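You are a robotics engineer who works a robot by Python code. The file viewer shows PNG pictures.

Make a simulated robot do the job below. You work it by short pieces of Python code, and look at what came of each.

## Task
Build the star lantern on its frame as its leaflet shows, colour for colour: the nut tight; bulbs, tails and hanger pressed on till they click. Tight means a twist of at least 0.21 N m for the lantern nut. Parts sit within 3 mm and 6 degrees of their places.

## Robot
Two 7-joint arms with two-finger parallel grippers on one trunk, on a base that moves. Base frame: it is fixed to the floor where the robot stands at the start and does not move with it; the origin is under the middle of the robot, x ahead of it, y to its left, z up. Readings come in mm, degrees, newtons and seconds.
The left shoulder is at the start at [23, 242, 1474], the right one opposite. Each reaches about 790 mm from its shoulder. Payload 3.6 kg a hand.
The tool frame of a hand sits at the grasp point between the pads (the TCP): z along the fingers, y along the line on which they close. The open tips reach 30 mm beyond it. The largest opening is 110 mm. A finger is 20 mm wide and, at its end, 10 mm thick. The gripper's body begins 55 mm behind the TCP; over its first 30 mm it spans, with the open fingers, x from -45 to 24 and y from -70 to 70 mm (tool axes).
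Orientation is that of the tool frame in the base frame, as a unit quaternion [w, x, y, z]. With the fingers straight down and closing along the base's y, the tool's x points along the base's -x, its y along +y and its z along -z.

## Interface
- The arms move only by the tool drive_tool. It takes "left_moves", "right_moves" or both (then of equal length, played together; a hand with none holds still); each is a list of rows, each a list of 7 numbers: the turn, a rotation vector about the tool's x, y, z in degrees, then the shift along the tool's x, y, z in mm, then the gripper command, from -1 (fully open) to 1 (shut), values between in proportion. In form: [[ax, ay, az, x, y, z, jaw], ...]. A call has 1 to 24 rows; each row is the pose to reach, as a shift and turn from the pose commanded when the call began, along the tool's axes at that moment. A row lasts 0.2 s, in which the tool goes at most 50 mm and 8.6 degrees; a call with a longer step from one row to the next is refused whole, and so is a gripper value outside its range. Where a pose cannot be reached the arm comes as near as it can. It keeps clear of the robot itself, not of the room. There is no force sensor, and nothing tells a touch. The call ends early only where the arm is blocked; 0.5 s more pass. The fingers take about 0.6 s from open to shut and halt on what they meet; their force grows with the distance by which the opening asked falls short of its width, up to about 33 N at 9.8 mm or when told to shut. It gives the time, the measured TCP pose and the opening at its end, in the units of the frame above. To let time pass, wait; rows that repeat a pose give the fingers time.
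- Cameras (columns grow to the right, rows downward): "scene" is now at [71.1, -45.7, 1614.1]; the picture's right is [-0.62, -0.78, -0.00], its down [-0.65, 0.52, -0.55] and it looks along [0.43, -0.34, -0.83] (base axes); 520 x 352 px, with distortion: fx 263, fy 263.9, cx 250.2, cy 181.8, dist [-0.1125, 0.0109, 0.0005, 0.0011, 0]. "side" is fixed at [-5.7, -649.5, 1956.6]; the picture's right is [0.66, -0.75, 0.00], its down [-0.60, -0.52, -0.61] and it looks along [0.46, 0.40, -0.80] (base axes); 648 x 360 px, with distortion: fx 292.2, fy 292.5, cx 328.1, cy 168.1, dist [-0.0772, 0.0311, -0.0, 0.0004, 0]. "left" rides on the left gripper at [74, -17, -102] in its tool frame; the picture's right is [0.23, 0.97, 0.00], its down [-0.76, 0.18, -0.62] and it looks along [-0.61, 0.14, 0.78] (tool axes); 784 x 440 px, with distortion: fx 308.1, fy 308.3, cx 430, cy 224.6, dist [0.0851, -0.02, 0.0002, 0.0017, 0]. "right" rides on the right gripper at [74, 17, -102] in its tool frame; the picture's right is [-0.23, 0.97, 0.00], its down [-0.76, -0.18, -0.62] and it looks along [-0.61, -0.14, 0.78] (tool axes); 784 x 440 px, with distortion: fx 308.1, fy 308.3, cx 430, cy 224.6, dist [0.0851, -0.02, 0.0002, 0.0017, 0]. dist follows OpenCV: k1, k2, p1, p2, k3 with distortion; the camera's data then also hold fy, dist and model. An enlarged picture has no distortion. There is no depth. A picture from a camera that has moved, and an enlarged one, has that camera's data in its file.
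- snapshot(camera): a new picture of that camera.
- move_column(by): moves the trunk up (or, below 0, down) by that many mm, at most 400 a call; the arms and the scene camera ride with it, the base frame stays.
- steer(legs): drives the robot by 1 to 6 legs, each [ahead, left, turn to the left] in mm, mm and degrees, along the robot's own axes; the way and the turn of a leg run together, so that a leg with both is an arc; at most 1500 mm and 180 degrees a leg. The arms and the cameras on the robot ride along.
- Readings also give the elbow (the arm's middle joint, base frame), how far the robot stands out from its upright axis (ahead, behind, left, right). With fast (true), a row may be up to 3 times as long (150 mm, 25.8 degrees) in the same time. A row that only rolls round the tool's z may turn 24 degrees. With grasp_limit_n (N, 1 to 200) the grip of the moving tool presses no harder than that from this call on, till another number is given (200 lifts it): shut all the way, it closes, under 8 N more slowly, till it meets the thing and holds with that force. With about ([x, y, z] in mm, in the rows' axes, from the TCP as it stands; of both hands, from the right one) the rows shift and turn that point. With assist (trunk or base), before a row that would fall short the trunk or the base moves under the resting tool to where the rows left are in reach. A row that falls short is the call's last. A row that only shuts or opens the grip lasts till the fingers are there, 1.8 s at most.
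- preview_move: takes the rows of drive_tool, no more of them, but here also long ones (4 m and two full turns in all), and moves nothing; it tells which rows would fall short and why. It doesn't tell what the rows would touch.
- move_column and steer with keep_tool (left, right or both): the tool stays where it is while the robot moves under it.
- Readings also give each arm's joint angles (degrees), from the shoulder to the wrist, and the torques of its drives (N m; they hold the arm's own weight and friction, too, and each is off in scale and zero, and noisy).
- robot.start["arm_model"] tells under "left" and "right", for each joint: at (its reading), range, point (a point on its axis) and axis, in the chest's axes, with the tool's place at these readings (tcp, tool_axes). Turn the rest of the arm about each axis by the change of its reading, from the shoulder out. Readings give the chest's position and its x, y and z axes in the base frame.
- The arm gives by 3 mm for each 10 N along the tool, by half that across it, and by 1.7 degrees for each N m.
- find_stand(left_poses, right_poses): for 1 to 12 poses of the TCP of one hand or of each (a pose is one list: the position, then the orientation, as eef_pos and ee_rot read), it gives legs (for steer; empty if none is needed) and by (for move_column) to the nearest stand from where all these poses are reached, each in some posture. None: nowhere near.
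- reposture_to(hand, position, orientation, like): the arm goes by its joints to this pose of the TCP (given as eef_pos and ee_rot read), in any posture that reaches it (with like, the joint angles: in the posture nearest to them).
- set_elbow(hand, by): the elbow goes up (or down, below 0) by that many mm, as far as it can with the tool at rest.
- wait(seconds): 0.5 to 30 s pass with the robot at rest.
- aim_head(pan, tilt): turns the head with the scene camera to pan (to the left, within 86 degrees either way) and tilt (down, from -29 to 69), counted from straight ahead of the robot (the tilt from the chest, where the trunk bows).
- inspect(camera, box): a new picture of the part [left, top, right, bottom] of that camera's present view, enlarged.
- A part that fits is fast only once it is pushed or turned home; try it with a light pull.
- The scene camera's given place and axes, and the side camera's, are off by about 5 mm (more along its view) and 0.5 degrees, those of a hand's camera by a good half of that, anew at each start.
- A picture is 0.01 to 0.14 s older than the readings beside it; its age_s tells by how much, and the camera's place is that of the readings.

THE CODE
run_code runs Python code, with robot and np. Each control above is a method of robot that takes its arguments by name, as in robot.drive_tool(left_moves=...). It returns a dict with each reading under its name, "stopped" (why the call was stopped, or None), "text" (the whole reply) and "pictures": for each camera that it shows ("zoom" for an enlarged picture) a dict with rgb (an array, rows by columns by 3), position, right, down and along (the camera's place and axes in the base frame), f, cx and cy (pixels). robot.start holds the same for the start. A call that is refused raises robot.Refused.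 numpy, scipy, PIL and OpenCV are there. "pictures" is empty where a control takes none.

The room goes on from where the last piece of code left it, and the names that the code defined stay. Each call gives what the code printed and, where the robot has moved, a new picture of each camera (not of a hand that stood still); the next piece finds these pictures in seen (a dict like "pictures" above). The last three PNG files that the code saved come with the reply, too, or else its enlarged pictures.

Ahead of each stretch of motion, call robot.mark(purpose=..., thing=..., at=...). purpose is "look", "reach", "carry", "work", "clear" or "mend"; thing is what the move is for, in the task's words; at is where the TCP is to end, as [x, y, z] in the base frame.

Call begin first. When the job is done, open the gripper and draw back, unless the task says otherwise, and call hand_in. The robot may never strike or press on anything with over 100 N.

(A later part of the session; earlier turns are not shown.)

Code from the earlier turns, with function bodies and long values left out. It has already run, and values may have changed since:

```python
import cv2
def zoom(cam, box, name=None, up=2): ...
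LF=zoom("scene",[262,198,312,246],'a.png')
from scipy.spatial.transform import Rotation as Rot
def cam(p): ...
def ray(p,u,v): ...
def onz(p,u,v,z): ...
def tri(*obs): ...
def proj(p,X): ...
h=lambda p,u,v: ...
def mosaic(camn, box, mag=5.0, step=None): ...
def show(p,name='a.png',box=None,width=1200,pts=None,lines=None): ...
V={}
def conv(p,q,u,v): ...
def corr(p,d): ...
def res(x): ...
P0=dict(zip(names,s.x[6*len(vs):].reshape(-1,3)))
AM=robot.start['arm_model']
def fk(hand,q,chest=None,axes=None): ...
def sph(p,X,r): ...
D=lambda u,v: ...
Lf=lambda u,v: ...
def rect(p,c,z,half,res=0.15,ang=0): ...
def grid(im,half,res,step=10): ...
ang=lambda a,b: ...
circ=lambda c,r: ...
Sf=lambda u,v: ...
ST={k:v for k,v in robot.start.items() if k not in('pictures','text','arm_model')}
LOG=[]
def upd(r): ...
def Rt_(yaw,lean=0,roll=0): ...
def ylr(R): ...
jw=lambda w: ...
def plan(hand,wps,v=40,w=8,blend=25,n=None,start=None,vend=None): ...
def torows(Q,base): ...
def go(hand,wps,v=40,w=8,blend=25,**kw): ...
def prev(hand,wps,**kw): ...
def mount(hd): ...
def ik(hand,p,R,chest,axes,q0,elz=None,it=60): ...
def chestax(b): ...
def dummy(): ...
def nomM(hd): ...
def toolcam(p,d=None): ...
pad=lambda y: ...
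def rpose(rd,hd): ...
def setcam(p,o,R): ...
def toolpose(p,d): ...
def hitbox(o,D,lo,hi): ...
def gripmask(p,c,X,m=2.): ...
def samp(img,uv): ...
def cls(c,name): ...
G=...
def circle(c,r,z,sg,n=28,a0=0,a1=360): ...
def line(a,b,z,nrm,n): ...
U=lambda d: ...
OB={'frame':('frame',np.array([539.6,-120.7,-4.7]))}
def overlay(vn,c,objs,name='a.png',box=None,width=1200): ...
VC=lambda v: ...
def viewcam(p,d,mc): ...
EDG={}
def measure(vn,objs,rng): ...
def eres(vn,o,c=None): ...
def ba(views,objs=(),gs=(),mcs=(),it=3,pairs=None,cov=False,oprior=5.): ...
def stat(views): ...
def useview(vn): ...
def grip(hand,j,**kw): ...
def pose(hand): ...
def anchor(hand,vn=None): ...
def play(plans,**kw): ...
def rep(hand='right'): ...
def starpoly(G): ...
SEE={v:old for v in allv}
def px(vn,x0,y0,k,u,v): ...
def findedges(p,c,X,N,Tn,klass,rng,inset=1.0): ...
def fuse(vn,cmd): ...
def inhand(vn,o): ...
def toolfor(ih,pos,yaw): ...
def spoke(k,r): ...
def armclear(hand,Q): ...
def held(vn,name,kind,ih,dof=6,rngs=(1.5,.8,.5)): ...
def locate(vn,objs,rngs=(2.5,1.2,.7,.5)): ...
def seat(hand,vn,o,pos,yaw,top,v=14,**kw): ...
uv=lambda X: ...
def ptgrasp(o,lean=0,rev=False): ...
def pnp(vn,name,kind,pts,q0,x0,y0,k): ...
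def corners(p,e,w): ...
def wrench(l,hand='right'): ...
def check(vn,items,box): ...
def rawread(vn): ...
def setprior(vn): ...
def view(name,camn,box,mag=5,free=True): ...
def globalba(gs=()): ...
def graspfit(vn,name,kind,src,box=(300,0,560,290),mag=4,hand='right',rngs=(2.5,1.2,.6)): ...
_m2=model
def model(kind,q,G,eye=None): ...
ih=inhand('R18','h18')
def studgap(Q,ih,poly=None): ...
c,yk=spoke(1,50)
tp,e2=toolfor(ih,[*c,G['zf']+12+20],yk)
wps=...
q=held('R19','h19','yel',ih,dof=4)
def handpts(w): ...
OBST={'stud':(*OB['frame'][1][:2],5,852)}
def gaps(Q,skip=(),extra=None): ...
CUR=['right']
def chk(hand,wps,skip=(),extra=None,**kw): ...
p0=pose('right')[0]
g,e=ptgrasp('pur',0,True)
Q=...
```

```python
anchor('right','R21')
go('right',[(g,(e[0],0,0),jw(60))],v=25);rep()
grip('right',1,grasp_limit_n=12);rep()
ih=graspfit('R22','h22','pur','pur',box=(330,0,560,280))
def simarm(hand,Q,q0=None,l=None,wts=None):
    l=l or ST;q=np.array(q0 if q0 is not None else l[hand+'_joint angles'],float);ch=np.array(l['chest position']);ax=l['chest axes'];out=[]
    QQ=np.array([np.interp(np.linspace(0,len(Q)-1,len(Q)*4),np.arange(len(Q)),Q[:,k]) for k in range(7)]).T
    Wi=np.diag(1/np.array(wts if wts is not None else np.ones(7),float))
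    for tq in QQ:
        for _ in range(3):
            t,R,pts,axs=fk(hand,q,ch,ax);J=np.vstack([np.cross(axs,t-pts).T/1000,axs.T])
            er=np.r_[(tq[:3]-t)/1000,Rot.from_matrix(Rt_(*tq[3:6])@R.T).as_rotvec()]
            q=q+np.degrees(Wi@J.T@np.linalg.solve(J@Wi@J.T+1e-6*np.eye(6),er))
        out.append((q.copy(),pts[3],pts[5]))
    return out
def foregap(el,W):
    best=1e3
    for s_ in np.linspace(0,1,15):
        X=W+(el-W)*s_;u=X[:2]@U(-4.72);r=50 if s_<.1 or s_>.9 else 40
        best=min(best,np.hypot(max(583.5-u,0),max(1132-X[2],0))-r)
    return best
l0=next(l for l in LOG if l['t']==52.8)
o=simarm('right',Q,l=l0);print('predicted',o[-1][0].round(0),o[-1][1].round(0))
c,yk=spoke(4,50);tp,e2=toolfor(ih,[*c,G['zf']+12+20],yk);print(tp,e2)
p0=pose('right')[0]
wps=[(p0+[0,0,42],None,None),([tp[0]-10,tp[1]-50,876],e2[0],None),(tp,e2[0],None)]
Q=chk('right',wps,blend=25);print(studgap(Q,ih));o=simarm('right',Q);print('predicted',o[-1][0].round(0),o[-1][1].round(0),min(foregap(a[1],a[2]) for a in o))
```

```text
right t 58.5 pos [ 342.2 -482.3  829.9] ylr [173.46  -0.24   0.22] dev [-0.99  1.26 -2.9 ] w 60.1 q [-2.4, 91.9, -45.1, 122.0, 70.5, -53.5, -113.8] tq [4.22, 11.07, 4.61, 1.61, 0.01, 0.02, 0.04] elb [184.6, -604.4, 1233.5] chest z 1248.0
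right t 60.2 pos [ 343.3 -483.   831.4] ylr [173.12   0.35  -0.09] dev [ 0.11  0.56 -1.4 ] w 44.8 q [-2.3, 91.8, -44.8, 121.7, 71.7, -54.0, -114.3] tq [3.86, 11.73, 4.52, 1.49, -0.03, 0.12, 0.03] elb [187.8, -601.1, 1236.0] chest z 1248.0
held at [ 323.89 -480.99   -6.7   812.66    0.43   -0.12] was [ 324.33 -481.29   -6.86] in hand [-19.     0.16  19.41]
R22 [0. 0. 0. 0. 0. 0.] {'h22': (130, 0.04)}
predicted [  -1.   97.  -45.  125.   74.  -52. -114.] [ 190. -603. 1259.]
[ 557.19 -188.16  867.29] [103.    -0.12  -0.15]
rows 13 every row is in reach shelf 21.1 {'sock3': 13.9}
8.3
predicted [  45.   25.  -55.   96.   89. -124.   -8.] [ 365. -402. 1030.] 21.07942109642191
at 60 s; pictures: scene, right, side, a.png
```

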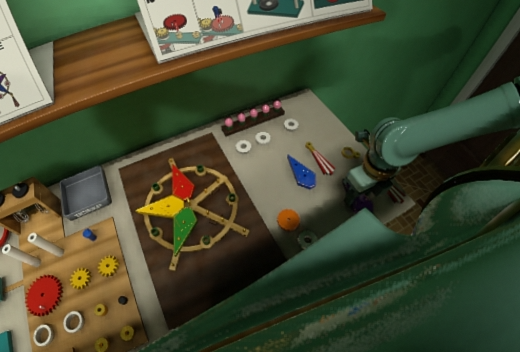

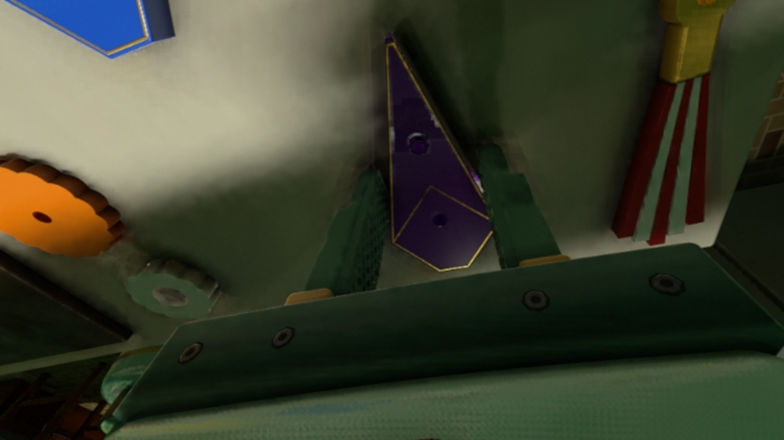

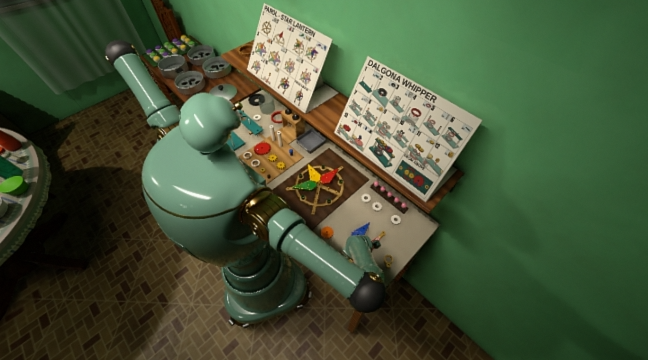

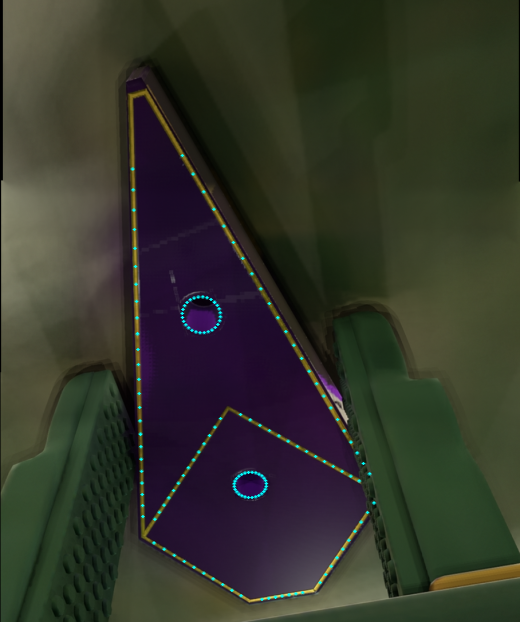

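```python
def chk(hand,wps,skip=(),extra=None,**kw):
    CUR[0]=hand;Q=plan(hand,wps,**kw);o=simarm(hand,Q);qs=np.array([a[0] for a in o]);lo,hi=np.array(AM[hand]['range']).T
    print('rows',len(Q),prev(hand,wps,**kw),'| shelf',round(min(foregap(a[1],a[2]) for a in o),1),gaps(Q,skip,extra),'| end q',qs[-1].round(0),'elbow',o[-1][1].round(0),'low elbow',round(min(a[1][2] for a in o)),'limit margin',np.minimum(qs-lo,hi-qs).min(0).round(0));return Q
robot.mark(purpose="carry", thing="purple star point", at=tp.tolist())
play({'right':Q});rep()
view('R23','right',[130,0,720,300],3.5)
locate('R23',['frame'])
q=held('R23','h23','pur',ih);print(q,spoke(4,50),inhand('R23','h23')[0]);stat(['R23'])
overlay('R23',VC('R23'),['frame','h23'],'a.png',width=1100)
```

```text
right t 63.4 pos [ 557.  -188.1  867.2] ylr [103.07   0.11   0.23] dev [-0.19  0.06 -0.09] w 44.3 q [44.9, 25.2, -55.1, 95.6, 88.9, -123.4, -7.9] tq [13.35, 1.04, 6.1, 4.21, -0.08, 0.09, -0.04] elb [363.3, -402.0, 1030.7] chest z 1248.2
R23 [ 0.08  0.9  -0.39  0.07  0.03 -0.1 ] {'frame': (187, 0.12)}
[ 552.98 -169.11  -76.91  847.29    0.29   -0.34] (array([ 552.81, -169.71]), np.float64(283.159240666997)) [-19.     0.21  19.34]
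R23 [ 0.08  0.9  -0.39  0.07  0.03 -0.1 ] {'frame': (187, 0.12), 'h23': (141, 0.03)}
at 63 s; pictures: scene, right, side, a.png
```

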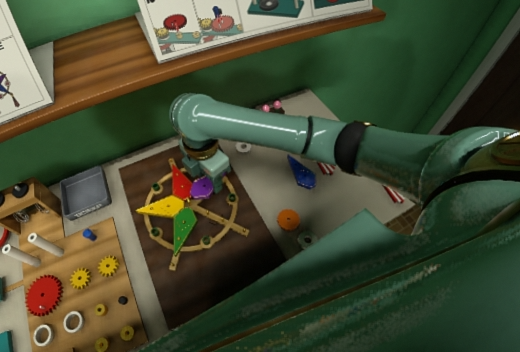

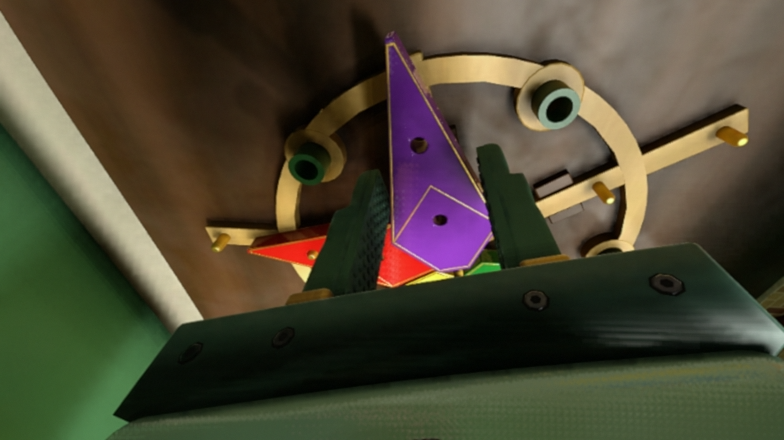

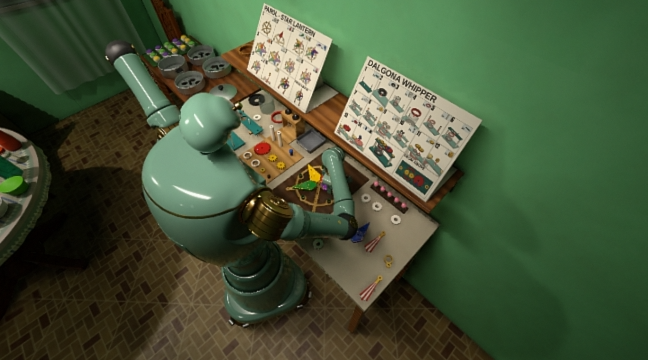

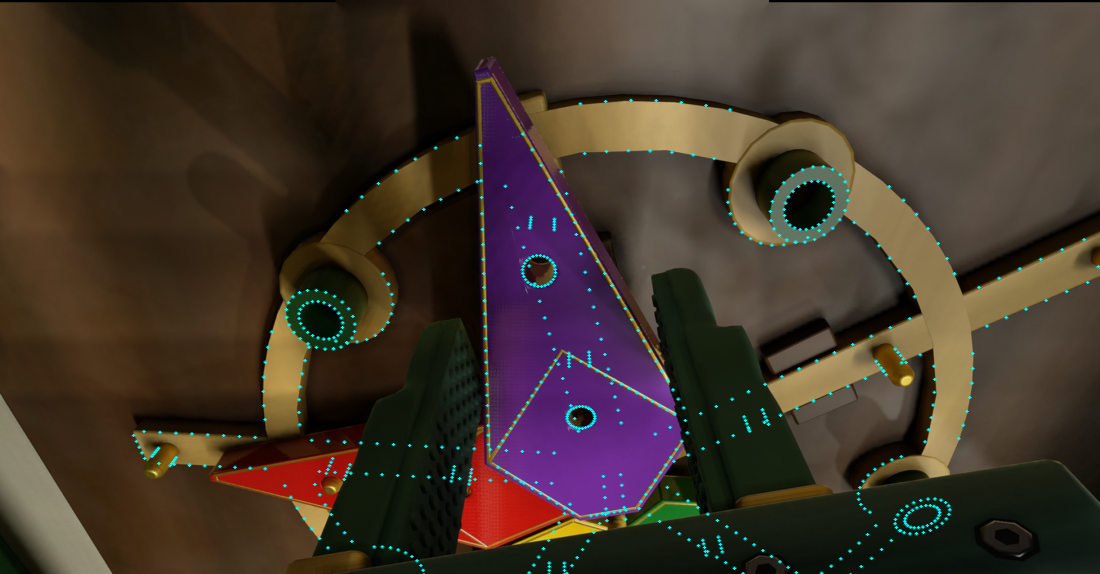

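```python
robot.mark(purpose="carry", thing="purple star point", at=[557,-189,848])
seat('right','R23','h23',c,yk,G['zf']+12.3);print(wrench(ST)[0])
view('R24','right',[200,0,700,290],3)
locate('R24',['frame']);q=held('R24','h24','pur',inhand('R23','h23'));print(q,inhand('R24','h24')[0])
overlay('R24',VC('R24'),['h24'],'b.png',width=700)
assert abs(q[3]-828)<1 and abs(q[4])<1.5
OB['purF']=('pur',q.copy())
p0=pose('right')[0]
robot.mark(purpose="clear", thing="purple star point", at=(p0+[0,0,28]).tolist())
grip('right',jw(56))
g,e=ptgrasp('blu',0,True);print(g,e)
Q=chk('right',[(p0+[0,0,30],None,None),(g+[5,40,40],e[0]-10,jw(56)),(g+[0,0,22],e[0],jw(56))],blend=14)
robot.mark(purpose="reach", thing="blue star point", at=g.tolist())
play({'right':Q});rep()
view('R25','right',[200,0,700,300],3)
locate('R25',['blu','t1','hg','ora','ros4'])
overlay('R25',VC('R25'),SEE['R25'],'a.png',width=800)
```

```text
shift [ -0.14  -0.6  -19.15] dyaw 0.07
right t 64.6 pos [ 557.7 -187.6  846.4] ylr [103.07   0.11   0.23] dev [ 0.3   0.61 -1.02] w 44.3 q [43.1, 24.4, -55.0, 93.2, 84.8, -119.8, -11.6] tq [12.98, 0.42, 5.57, 3.49, 0.12, 0.02, 0.05] elb [359.2, -401.1, 1021.3] chest z 1248.2
[-0.17 -0.03  0.05]
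R24 [-0.11  0.19  0.33  0.    0.02 -0.02] {'frame': (157, 0.09)}
[ 552.95 -168.96  -76.82  827.91    0.17   -0.23] [-19.01   0.25  19.25]
[ 482.53 -411.17  832.8 ] (np.float64(177.55105384834698), 0)
rows 12 every row is in reach | shelf 17.2 {'sock3': 13.0, 'sock4': 13.4} | end q [  21.   60.  -36.  110.   88. -102. -111.] elbow [ 235. -554. 1089.] low elbow 1029 limit margin [87. 48. 92. 31. 72. 39. 61.]
right t 67.9 pos [ 483.1 -411.2  855.9] ylr [177.59  -0.     0.  ] dev [ 0.57 -0.03  1.1 ] w 56.4 q [20.1, 59.7, -34.4, 109.9, 88.5, -102.7, -111.1] tq [8.29, 8.21, 6.86, 2.73, -0.12, -0.01, 0.07] elb [231.9, -556.3, 1085.2] chest z 1247.9
R25 [ 0.89  0.17 -0.11  0.02 -0.02  0.02] {'blu': (117, 0.02)}
at 68 s; pictures: scene, right, side, b.png, a.png
```

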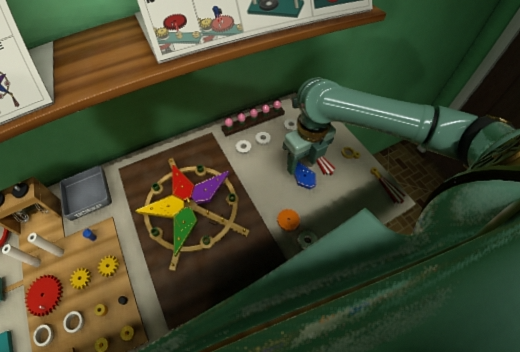

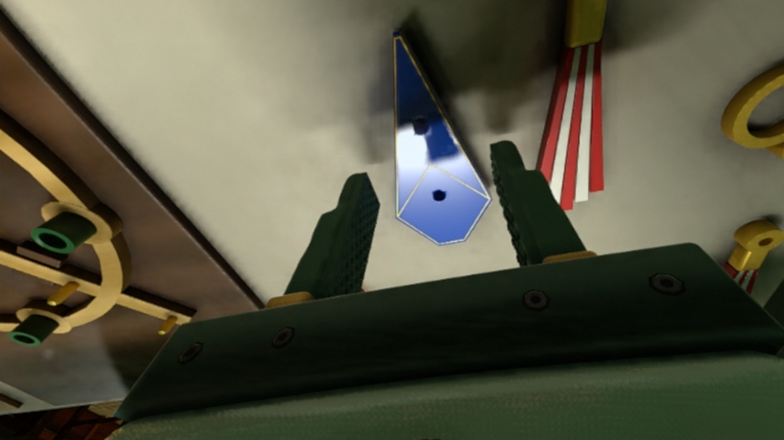

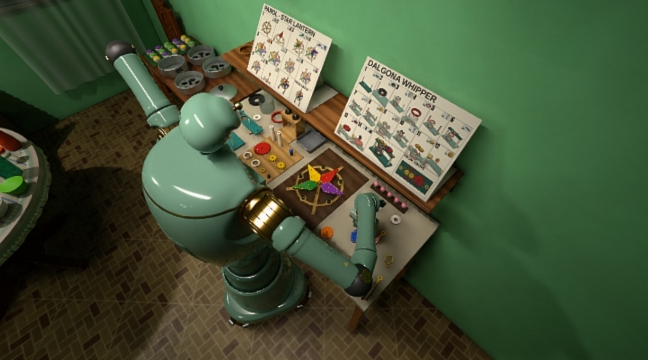

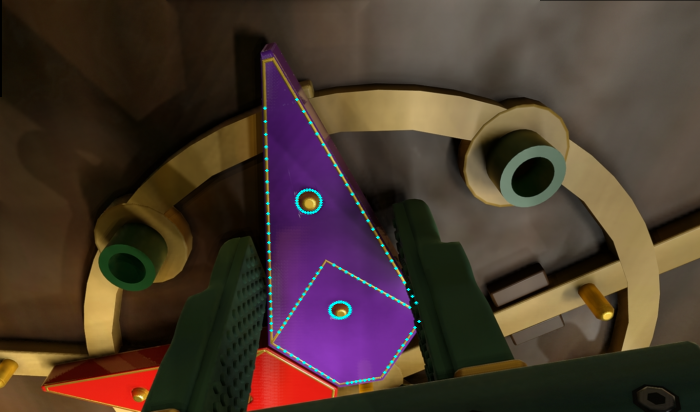

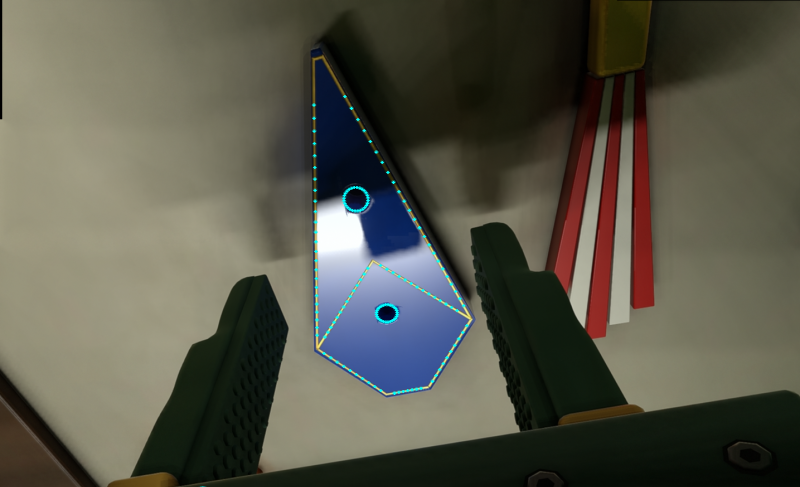

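```python
anchor('right','R25')
go('right',[(g,(e[0],0,0),jw(56))],v=25);rep()
grip('right',1,grasp_limit_n=12);rep()
ih=graspfit('R26','h26','blu','blu',box=(330,0,560,280))
assert 42.5<ST['right_grip_width']<46.5
c,yk=spoke(3,50);tp,e2=toolfor(ih,[*c,G['zf']+12+20],yk);print(tp,e2)
p0=pose('right')[0]
Q=chk('right',[(p0+[0,0,42],None,None),([tp[0]-18,tp[1]-30,876],e2[0]+10,None),(tp,e2[0],None)],blend=22);print(studgap(Q,ih))
assert studgap(Q,ih)>6
robot.mark(purpose="carry", thing="blue star point", at=tp.tolist())
play({'right':Q});rep()
view('R27','right',[130,0,720,300],3.5)
locate('R27',['frame'])
q=held('R27','h27','blu',ih);print(q,spoke(3,50),inhand('R27','h27')[0]);stat(['R27'])
overlay('R27',VC('R27'),['frame','h27'],'b.png',width=1000)
```

```text
right t 68.9 pos [ 480.8 -409.2  832.9] ylr [177.59  -0.     0.11] dev [-1.73  1.97  0.1 ] w 56.4 q [18.5, 57.7, -35.1, 107.3, 84.6, -99.7, -113.4] tq [7.88, 8.39, 6.49, 3.08, -0.05, 0.09, 0.04] elb [231.2, -545.7, 1075.0] chest z 1247.8
right t 70.4 pos [ 481.5 -410.9  832.7] ylr [177.48   0.11   0.  ] dev [-1.03  0.27 -0.1 ] w 44.7 q [18.7, 57.6, -35.2, 107.2, 84.8, -100.0, -113.3] tq [8.93, 8.86, 6.64, 3.02, 0.04, 0.0, 0.04] elb [232.5, -547.9, 1076.7] chest z 1247.8
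held at [ 463.5  -410.03   -2.36  812.12    0.43   -0.16] was [ 463.54 -410.36   -2.45] in hand [-18.55   0.16  20.4 ]
R26 [0. 0. 0. 0. 0. 0.] {'h26': (140, 0.04)}
[ 482.91 -156.5   868.35] [31.   -0.33 -0.11]
rows 21 every row is in reach | shelf 48.4 {'sock3': 14.9} | end q [  40.   26.  -60.  110.   90. -129.   80.] elbow [ 345. -407. 1015.] low elbow 1015 limit margin [86. 49. 87. 25. 72. 35. 60.]
8.2
right t 75.2 pos [ 481.7 -157.3  867.8] ylr [31.21 -0.25 -0.05] dev [-1.21 -0.8  -0.55] w 44.7 q [40.3, 26.6, -60.6, 110.3, 90.1, -128.8, 80.3] tq [10.87, 0.82, 5.9, 4.03, -0.06, 0.1, 0.02] elb [342.2, -408.1, 1018.4] chest z 1248.1
R27 [ 0.35  0.19  0.01  0.02  0.04 -0.08] {'frame': (184, 0.09)}
[ 498.19 -147.76 -148.73  846.7    -0.09   -0.03] (array([ 498.64, -146.9 ]), np.float64(211.159240666997)) [-18.53   0.18  20.4 ]
R27 [ 0.35  0.19  0.01  0.02  0.04 -0.08] {'frame': (184, 0.09), 'h27': (143, 0.04)}
at 75 s; pictures: scene, right, side, a.png, b.png
```

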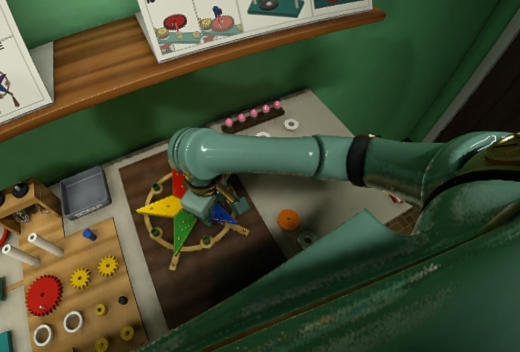

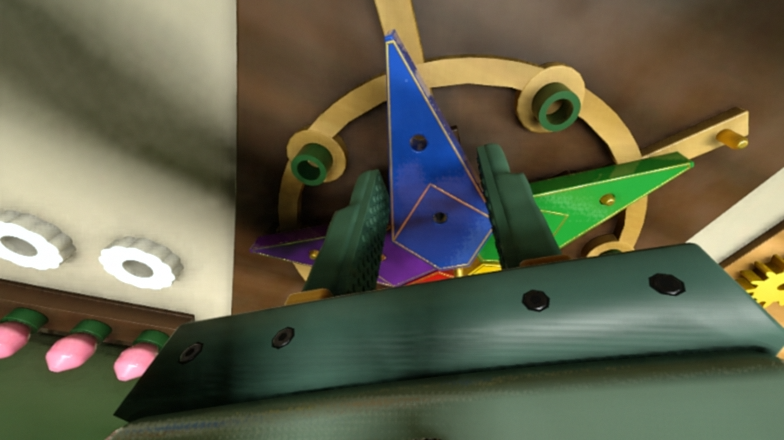

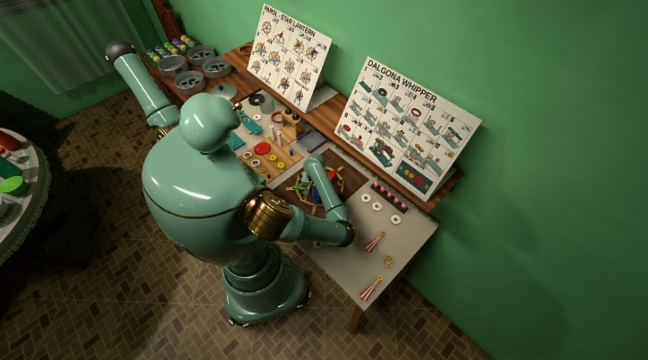

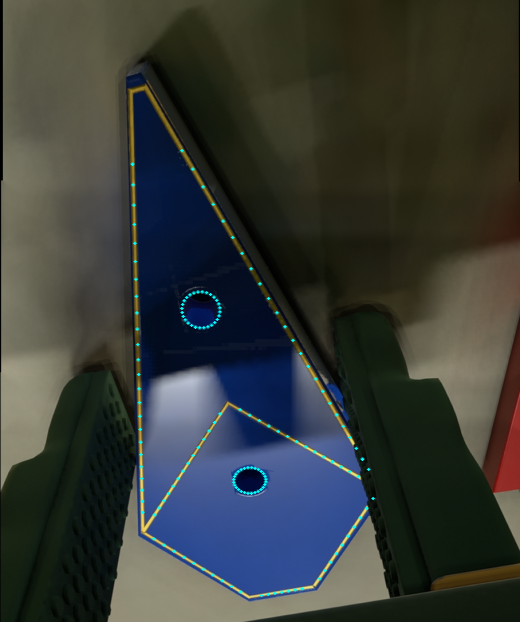

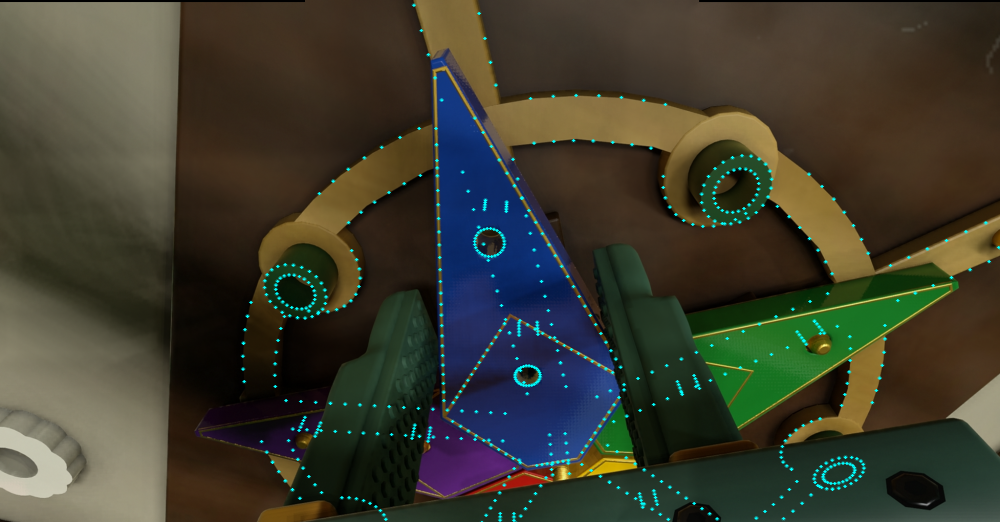

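```python
robot.mark(purpose="carry", thing="blue star point", at=[483,-156,848])
seat('right','R27','h27',c,yk,G['zf']+12.3);print(wrench(ST)[0])
view('R28','right',[200,0,700,290],3)
locate('R28',['frame']);q=held('R28','h28','blu',inhand('R27','h27'));print(q,inhand('R28','h28')[0])
overlay('R28',VC('R28'),['h28'],'b.png',width=600)
assert abs(q[3]-828)<1 and abs(q[4])<1.5
OB['bluF']=('blu',q.copy())
def lobes(c_,ctr,z,r0,r1,ns=range(8,26),col=None):
    a=np.radians(np.arange(0,360,1.));rr=np.linspace(r0,r1,40)
    X=np.stack([ctr[0]+np.outer(np.cos(a),rr),ctr[1]+np.outer(np.sin(a),rr),np.full((360,40),z)],-1)
    I=samp(c_['rgb'].astype(np.float32),proj(c_,X.reshape(-1,3)).reshape(360,40,2))
    I=np.sqrt(I);ref=I[:,:3].mean(1,keepdims=True);d=np.linalg.norm(I-ref,axis=2);th=np.maximum(d.max(1,keepdims=True)*.4,.5)
    rad=rr[np.argmax(d>th,1)];rad=np.where((d>th).any(1),rad,np.nan);m=np.nanmedian(rad);rad=np.clip(np.nan_to_num(rad,nan=m),m-1.5,m+1.5)
    F={n:np.mean((rad-m)*np.exp(-1j*n*a)) for n in ns};n=max(F,key=lambda n:abs(F[n]))
    return n,round(float(-np.degrees(np.angle(F[n]))/n),1),round(2*abs(F[n]),2),round(float(m),1),round(float(np.percentile(rad,90)),1)
print('disc',[lobes(VC(v),OB['ora'][1],G['zo'],21,29) for v in('R3','R5','S2')])
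for o in('ros1','ros2','ros3','ros4'): print(o,[lobes(VC(v),OB[o][1],G['zr'],15,24) for v in('S0','S2','D0')])
```

```text
shift [  0.44   0.89 -18.56] dyaw -0.11
right t 76.5 pos [ 482.5 -157.3  848. ] ylr [31.32 -0.14 -0.08] dev [-0.42 -0.76 -0.62] w 44.7 q [37.5, 25.3, -59.6, 107.9, 85.3, -126.2, 76.3] tq [10.66, -0.48, 5.22, 3.88, -0.04, 0.12, -0.02] elb [334.5, -402.5, 1006.4] chest z 1247.8
[-0.1  -0.24 -0.02]
R28 [ 0.56  0.52  0.21 -0.01  0.05  0.09] {'frame': (180, 0.1)}
[ 498.63 -146.44 -148.45  827.84    0.03   -0.  ] [-18.49   0.18  20.38]
disc [(16, -4.7, np.float64(0.76), 26.3, 26.9), (16, -4.4, np.float64(0.51), 26.3, 26.9), (16, -4.7, np.float64(0.7), 26.3, 26.9)]
ros1 [(12, -8.9, np.float64(0.63), 21.7, 22.2), (12, -8.8, np.float64(0.64), 21.7, 22.2), (12, -8.8, np.float64(0.6), 21.7, 22.2)]
ros2 [(12, 12.7, np.float64(0.63), 21.7, 22.2), (12, 12.8, np.float64(0.62), 21.7, 22.2), (12, 12.7, np.float64(0.62), 21.7, 22.2)]
ros3 [(12, -7.5, np.float64(0.62), 21.7, 22.2), (12, -7.4, np.float64(0.63), 21.7, 22.2), (12, -7.6, np.float64(0.63), 21.7, 22.2)]
ros4 [(12, -12.4, np.float64(0.62), 21.7, 22.2), (12, -11.1, np.float64(0.47), 21.2, 22.2), (12, -12.4, np.float64(0.61), 21.7, 22.2)]
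at 77 s; pictures: scene, right, side, b.png
```

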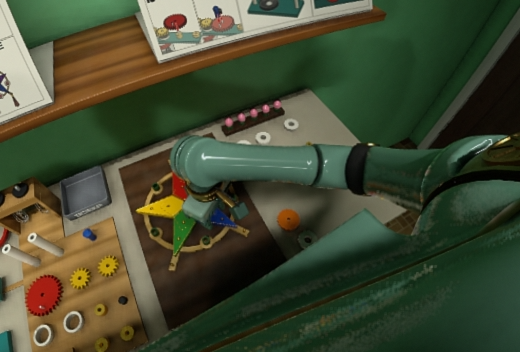

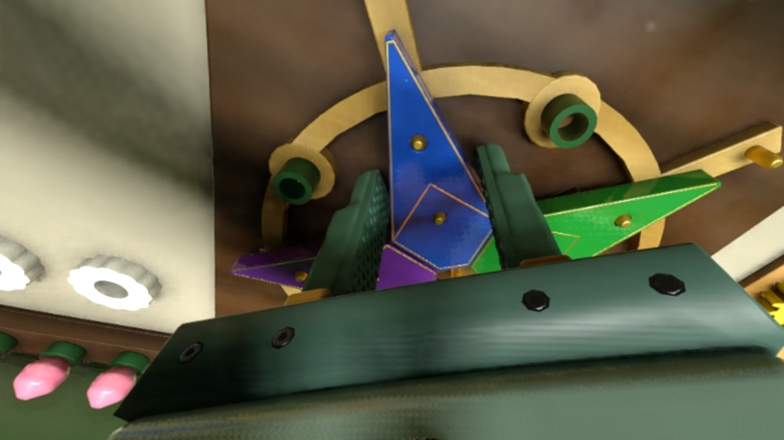

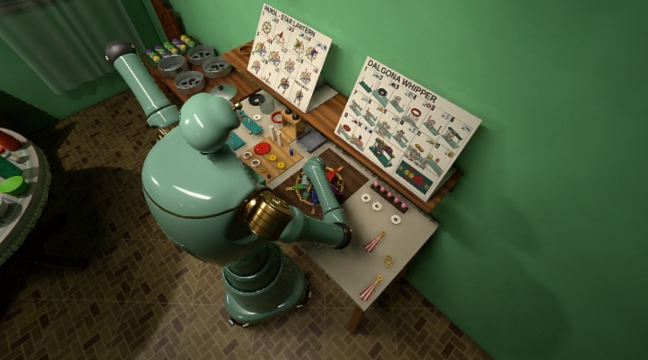

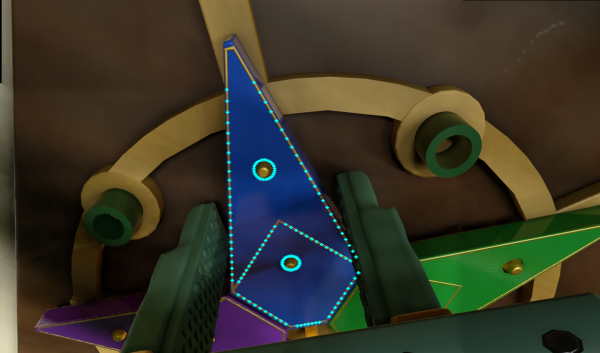

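```python
print(show(V['S0'],'a.png',[120,370,340,620],880))
print(show(LF,'b.png',[160,80,330,310],680))
```

```text
(120, 370, 4.0)
(160, 80, 4.0)
at 77 s; pictures: a.png, b.png
```

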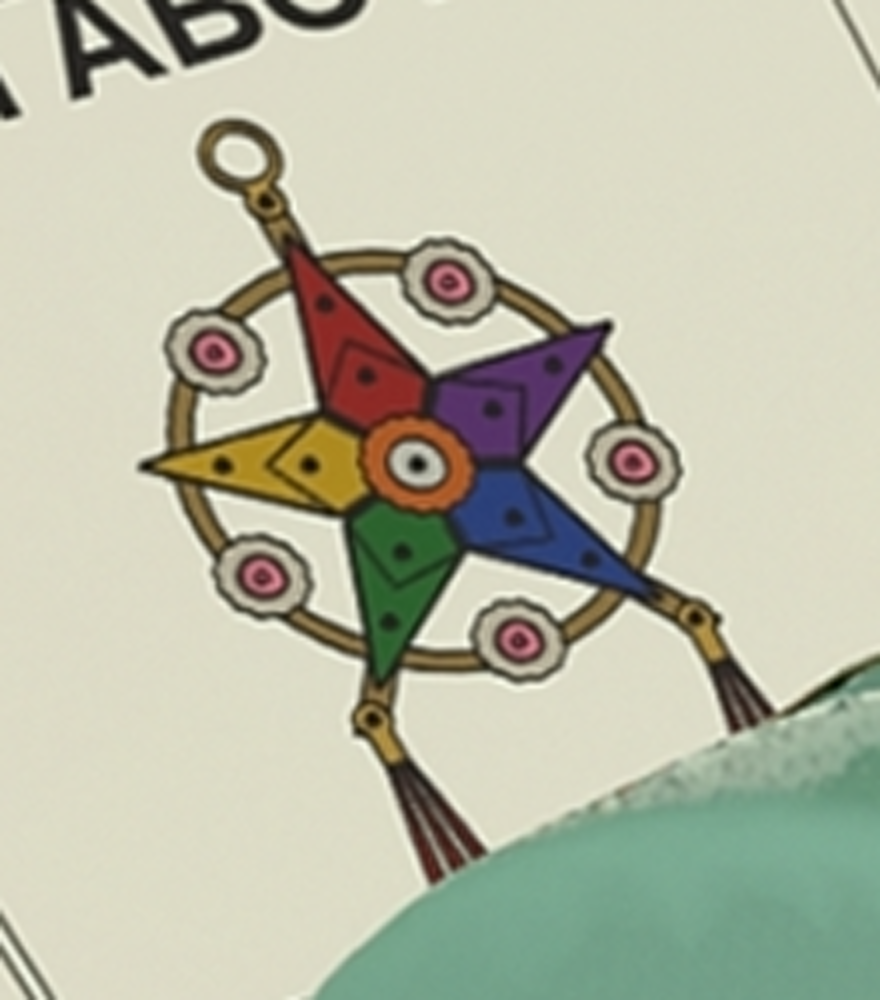

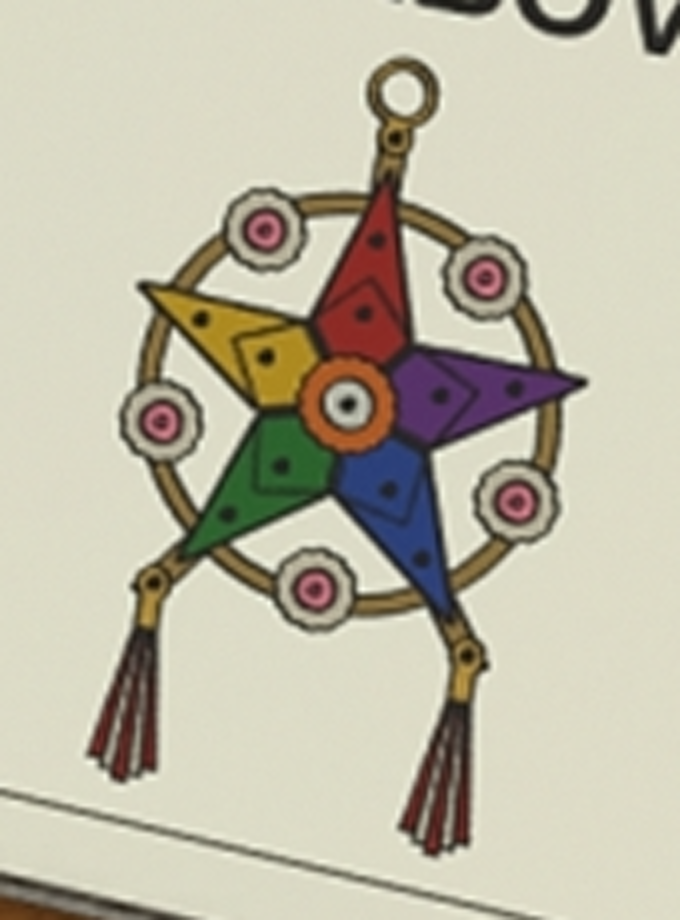

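```python
Mpts=np.array([[0,0]]+[r_*U(72*k_) for k_ in range(5) for r_ in(50,90)]+[146*U(72*k_) for k_ in(0,2,3)])
pa=np.array([(417,463),(366,376),(325,303),(310,465),(223,466),(403,552),(389,622),(514,517),(590,559),(493,409),(553,365),(266,201),(371,719),(695,617)],float)
pb=np.array([(347,404),(364,314),(377,241),(267,357),(201,319),(282,466),(228,514),(389,490),(422,559),(440,396),(515,389),(394,138),(153,582),(467,656)],float)
for P_,im,x0,y0 in((pa,V['S0']['rgb'],120,370),(pb,LF['rgb'],160,80)):
    Pp=(P_+.5)/4-.5+[x0,y0];Hh,_=cv2.findHomography(Mpts,Pp);T_=lambda X:cv2.perspectiveTransform(np.array(X,float).reshape(-1,1,2),Hh)[:,0]
    print('res',np.abs(T_(Mpts)-Pp).max())
    for nm,ct,R_,n in[('disc',np.zeros(2),26.3,16)]+[('ros%d'%k_,102*U(36+72*k_),21.7,12) for k_ in range(5)]:
        a=np.radians(np.arange(0,360,2.));rr=np.linspace(R_-3.5,R_+3.5,29)
        X=ct+np.stack([np.outer(np.cos(a),rr),np.outer(np.sin(a),rr)],-1)
        I=samp(im.astype(np.float32),T_(X).reshape(180,29,2)).max(2);w=np.maximum(I.min(1,keepdims=True)+25-I,0);rad=(w*rr).sum(1)/w.sum(1)
        Fq=np.mean((rad-rad.mean())*np.exp(-1j*n*a));print(nm,round(-np.degrees(np.angle(Fq))/n,1),round(2*abs(Fq),2),end=' | ')
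    print()
inv=lambda p:cv2.perspectiveTransform(((np.array(p,float)+.5)/4-.5+[160,80]).reshape(-1,1,2),np.linalg.inv(Hh))[:,0]
print(inv([(153,582),(120,778),(467,656),(432,852),(394,138),(403,92)]))
```

```text
res 0.33688303967818456
disc -0.0 0.3 | ros0 0.3 0.39 | ros1 -0.4 0.41 | ros2 -0.6 0.34 | ros3 0.2 0.35 | ros4 0.2 0.36 | 
res 0.26056140925683735
disc 0.2 0.28 | ros0 0.1 0.35 | ros1 -0.3 0.34 | ros2 -0.7 0.34 | ros3 0.3 0.39 | ros4 -0.2 0.32 | 
[[-118.11   86.35]
 [-226.72   85.49]
 [-118.26  -85.53]
 [-225.77  -85.49]
 [ 146.24    0.55]
 [ 171.57    0.1 ]]
at 77 s; pictures: none, as the robot has not moved
```

```python
_m3=model
G.update(Rd=26.9,pd=6.,Rr=22.2,pr=6.5)
def model(kind,q,G,eye=None):
    if kind not in('ora','ros') or len(q)<3: return _m3(kind,q,G,eye)
    E=[];add=lambda e,k,tag,w=1.:E.append((*e,np.full(len(e[0]),k,object),np.full(len(e[0]),tag,object),np.full(len(e[0]),w)))
    z=q[3] if len(q)>3 else G['zo' if kind=='ora' else 'zr'];tl=q[4:6] if len(q)>5 else (0,0)
    R=Rot.from_euler('ZYX',[q[2],tl[0],tl[1]],degrees=True).as_matrix();o=np.r_[q[:2],z]
    n,Rl,rho,rh,kl=(16,G['Rd'],G['pd'],G['rh'],'ora') if kind=='ora' else (12,G['Rr'],G['pr'],G['rr'],'any')
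    add(circle([0,0],rh,0,1,36),kl,'h')
    for i in range(n): add(circle((Rl-rho)*U(360/n*i),rho,0,-1,5,360/n*i-42,360/n*i+42),kl,'lobe',.7)
    X,N,T,k,tag,w=[np.concatenate(x) for x in zip(*E)]
    return [X@R.T+o,N@R.T,T@R.T,k,tag,w]
for o,ph in(('ora',-4.7),('ros1',-8.8),('ros2',12.7),('ros3',-7.5),('ros4',-12.4)):
    OB[o]=(OB[o][0],np.r_[OB[o][1][:2],ph])
    for key in [k for k in EDG if k[1]==o]: EDG.pop(key)
RO=['ora','ros1','ros2','ros3','ros4']
for rng in(1.,.5):
    for v in SEE: measure(v,[o for o in SEE[v] if o in RO],rng)
    ba([],RO,['Rd','pd','Rr','pr','rr'],pairs=[k for k in EDG if k[1] in RO])
print({g_:round(G[g_],2) for g_ in('Rd','pd','Rr','pr','rr')},[OB[o][1] for o in RO])
overlay('R5',VC('R5'),['ora','ros4'],'b.png',[1000,0,1800,850],600)
p0=pose('right')[0]
robot.mark(purpose="clear", thing="blue star point", at=(p0+[0,0,28]).tolist())
grip('right',jw(56))
g=np.r_[OB['ora'][1][:2],831.6];yw=OB['ora'][1][2]+22.5
Q=chk('right',[(p0+[0,0,30],None,None),(g+[10,25,38],yw,jw(64)),(g+[0,0,18],yw,jw(64))],blend=14)
robot.mark(purpose="reach", thing="orange disc", at=g.tolist())
play({'right':Q});rep()
view('R29','right',[260,0,784,280],3)
locate('R29',['ora','frame'])
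overlay('R29',VC('R29'),SEE['R29'],'a.png',width=800)
```

```text
{'Rd': np.float64(26.9), 'pd': np.float64(5.54), 'Rr': np.float64(21.99), 'pr': np.float64(6.98), 'rr': np.float64(8.94)} [array([ 388.91, -302.71,   -4.7 ]), array([ 632.2 , -326.83,   -8.8 ]), array([ 629.6 , -391.17,   12.84]), array([ 629.19, -491.87,   -7.55]), array([ 324.06, -309.75,  -12.41])]
rows 8 every row is in reach | shelf 65.6 {'sock2': 13.8, 'sock3': 13.1} | end q [  17.   57.  -49.  131.   79. -109.   76.] elbow [ 225. -540. 1064.] low elbow 1011 limit margin [83. 49. 87. 12. 71. 33. 86.]
right t 79.1 pos [ 388.2 -300.9  849.1] ylr [18.06  0.43 -0.19] dev [-0.71  1.81 -0.5 ] w 64.0 q [17.7, 56.6, -49.9, 131.3, 77.6, -108.3, 76.9] tq [6.67, 6.21, 5.03, 3.96, 0.08, -0.06, 0.08] elb [227.7, -539.8, 1063.5] chest z 1247.9
R29 [-0.74  0.05  0.16  0.01  0.01  0.  ] {'ora': (115, 0.05)}
at 79 s; pictures: scene, right, side, b.png, a.png
```

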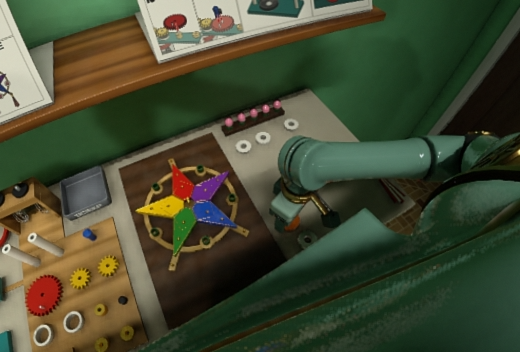

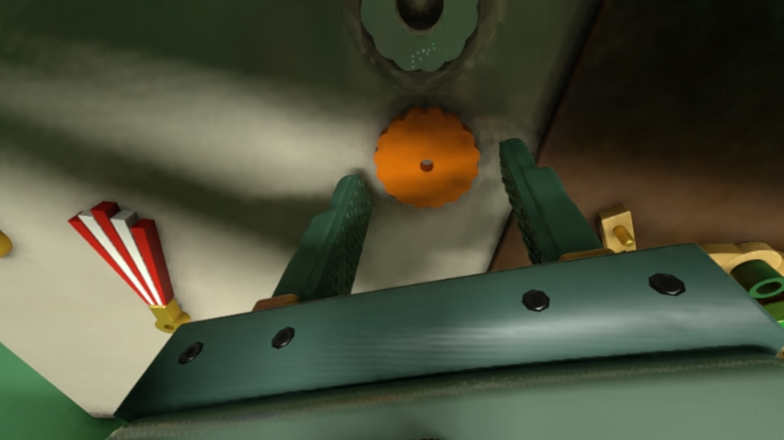

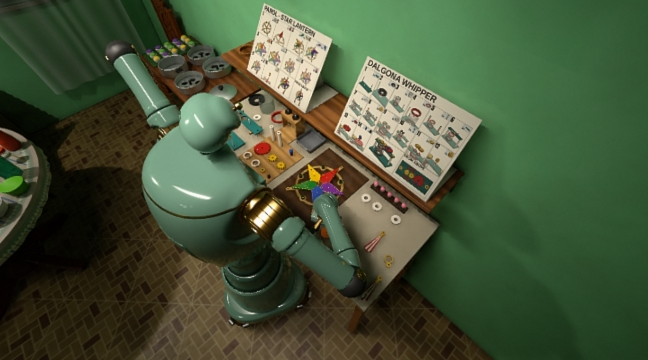

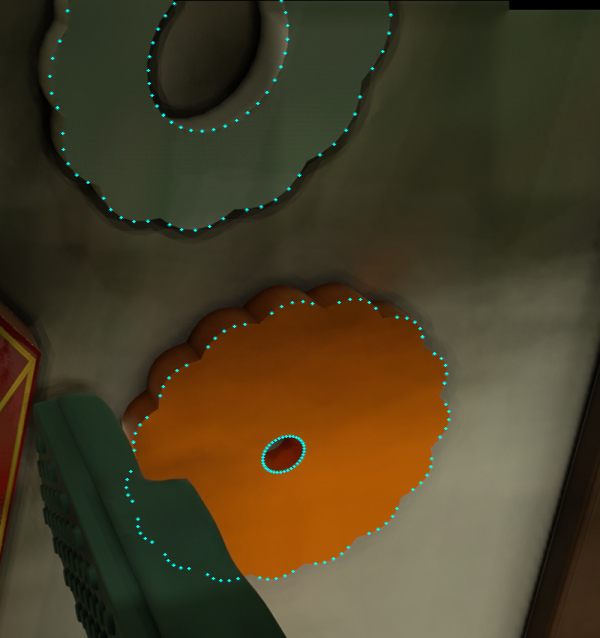

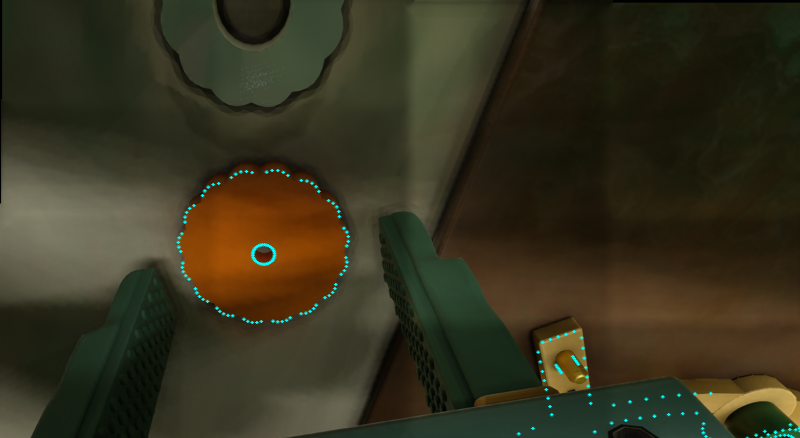

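```python
anchor('right','R29')
g[2]=832.
go('right',[(g,(yw,0,0),jw(64))],v=25);rep()
grip('right',1,grasp_limit_n=15);rep()
ih=graspfit('R30','h30','ora','ora',box=(340,100,540,280))
assert 50<ST['right_grip_width']<55
f=OB['frame'][1];tp,e2=toolfor(ih,[*f[:2],852+8+5],f[2]);print(tp,e2)
p0=pose('right')[0]
Q=chk('right',[(p0+[0,0,50],None,None),([tp[0]-45,tp[1]-55,tp[2]+4],e2[0],None),(tp,e2[0],None)],blend=25)
robot.mark(purpose="carry", thing="orange disc", at=tp.tolist())
play({'right':Q});rep()
view('R31','right',[130,0,720,300],3.5)
locate('R31',['frame'])
q=held('R31','h31','ora',ih);print(q,f,inhand('R31','h31')[0]);stat(['R31'])
overlay('R31',VC('R31'),['frame','h31'],'b.png',width=1100)
```

```text
right t 80.2 pos [ 387.8 -303.   832. ] ylr [17.49 -0.1   0.13] dev [-1.11 -0.29  0.  ] w 64.0 q [15.2, 55.2, -48.6, 128.4, 75.1, -106.0, 74.0] tq [5.44, 6.53, 4.93, 4.16, -0.01, 0.05, 0.04] elb [218.4, -536.4, 1056.7] chest z 1247.6
right t 81.3 pos [ 387.7 -302.6  831.6] ylr [17.38 -0.    0.  ] dev [-1.21  0.11 -0.4 ] w 52.1 q [15.3, 55.1, -48.7, 128.3, 75.0, -106.1, 74.1] tq [5.58, 5.62, 4.62, 4.12, 0.0, 0.0, 0.02] elb [220.1, -534.6, 1056.6] chest z 1247.6
held at [ 388.37 -302.16   -4.57  808.69] was [ 388.91 -302.71   -4.7 ] in hand [ 0.14  0.22 23.39]
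R30 [0. 0. 0. 0. 0. 0.] {'h30': (100, 0.06)}
[ 541.65 -121.21  888.39] [17.16 -0.04  0.06]
rows 10 every row is in reach | shelf 13.3 {'stud': 13.4} | end q [  48.   17.  -59.   96.   93. -131.   91.] elbow [ 384. -359. 1030.] low elbow 1029 limit margin [83. 40. 88. 11. 68. 32. 77.]
right t 83.9 pos [ 540.9 -120.4  888. ] ylr [16.91 -0.08  0.24] dev [-0.75  0.81 -0.39] w 52.1 q [48.0, 17.2, -59.1, 96.3, 92.4, -129.9, 90.7] tq [13.46, -0.58, 5.9, 3.95, -0.02, 0.09, -0.03] elb [382.6, -359.0, 1033.7] chest z 1247.5
R31 [ 0.8  -0.34 -0.07  0.01  0.06  0.17] {'frame': (199, 0.09)}
[ 542.21 -120.54   -5.03  864.87    0.04    0.05] [ 541.43 -121.02   -4.84] [ 0.3   0.27 23.02]
R31 [ 0.8  -0.34 -0.07  0.01  0.06  0.17] {'frame': (199, 0.09), 'h31': (100, 0.04)}
at 84 s; pictures: scene, right, side, a.png, b.png
```

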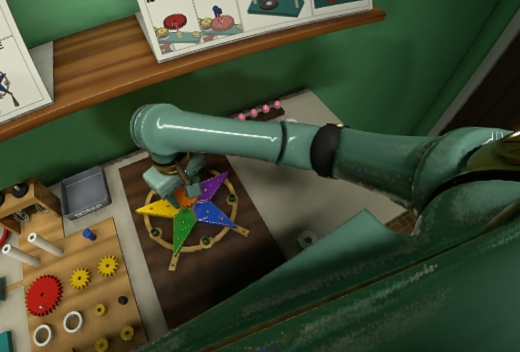

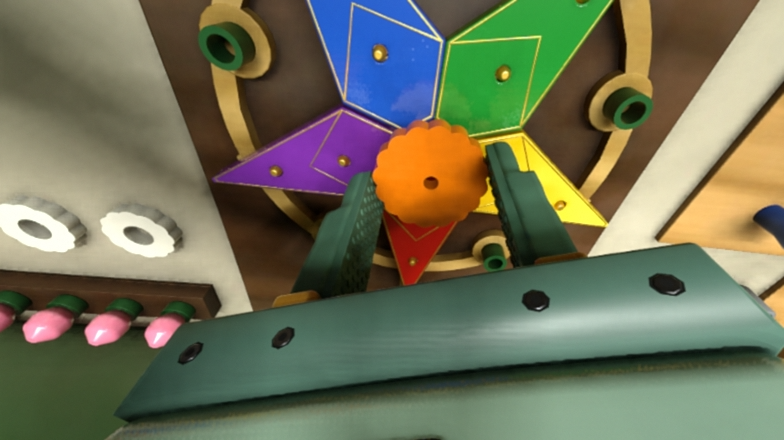

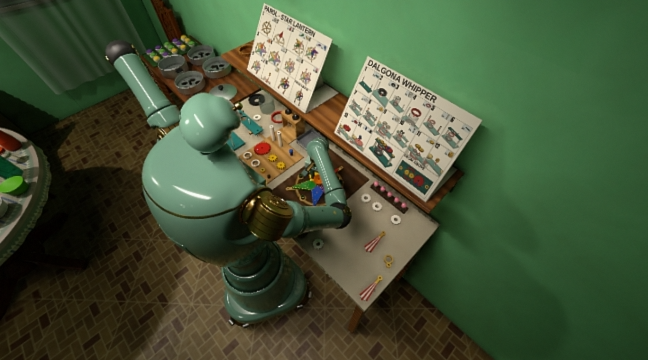

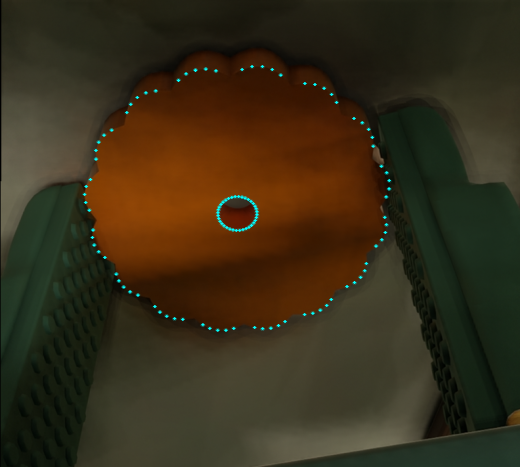

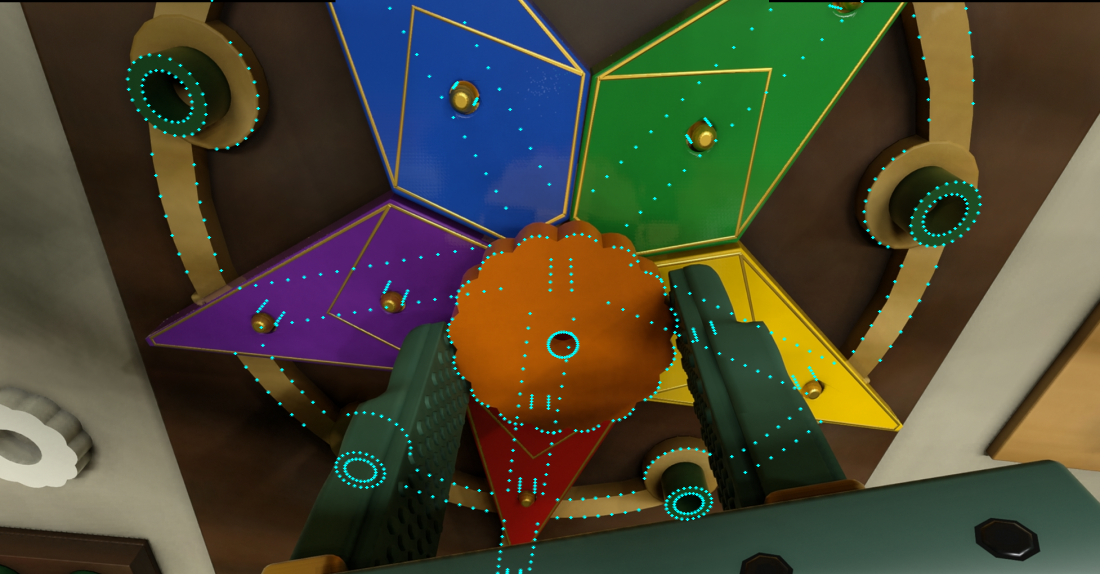

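```python
robot.mark(purpose="carry", thing="orange disc", at=[541.6,-121.2,859.5])
ih=inhand('R31','h31')
seat('right','R31','h31',f[:2],f[2],854.5);print(wrench(ST)[0])
view('R32','right',[180,0,680,280],3)
locate('R32',['frame']);q=held('R32','h32','ora',ih);print(q,inhand('R32','h32')[0])
overlay('R32',VC('R32'),['h32'],'b.png',width=700)
assert abs(q[3]-854.5)<1.2 and np.abs(q[4:6]).max()<1.5
p0=pose('right')[0];tp=p0+np.r_[(f[:2]-q[:2])*.5,836.2-q[3]]
go('right',[(tp,None,None)],v=16);rep();print(wrench(ST)[0])
view('R33','right',[180,0,680,280],3)
locate('R33',['frame']);q=held('R33','h33','ora',ih);print(q,inhand('R33','h33')[0])
overlay('R33',VC('R33'),['h33'],'a.png',width=900)
```

```text
shift [ -0.78  -0.48 -10.37] dyaw 0.19
right t 84.7 pos [ 540.6 -122.4  876.6] ylr [16.8  -0.05  0.47] dev [-1.24 -1.09 -0.92] w 52.1 q [46.7, 17.3, -58.9, 95.7, 90.1, -128.1, 88.7] tq [13.25, -0.47, 5.72, 3.72, -0.29, -0.17, -0.03] elb [379.5, -361.8, 1025.7] chest z 1247.4
[ 0.18 -0.25 -0.03]
R32 [ 0.33 -0.01  0.54  0.01  0.03  0.18] {'frame': (197, 0.08)}
[ 541.13 -122.05   -5.07  854.51    0.22    0.05] [ 0.35  0.29 22.99]
right t 86.1 pos [ 539.5 -123.2  859.2] ylr [17.02 -0.03  0.58] dev [-2.49 -2.4  -0.01] w 52.2 q [44.9, 16.8, -58.7, 93.4, 85.9, -124.6, 84.8] tq [13.54, 0.1, 5.43, 3.91, -0.08, -0.33, 0.08] elb [371.8, -356.6, 1020.6] chest z 1247.4
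[0.4  0.35 0.08]
R33 [ 1.01  1.24  0.25  0.02  0.03 -0.01] {'frame': (142, 0.09)}
[ 541.13 -121.79   -3.94  838.16    2.19   -0.29] [ 0.14  0.28 20.68]
at 86 s; pictures: scene, right, side, b.png, a.png
```

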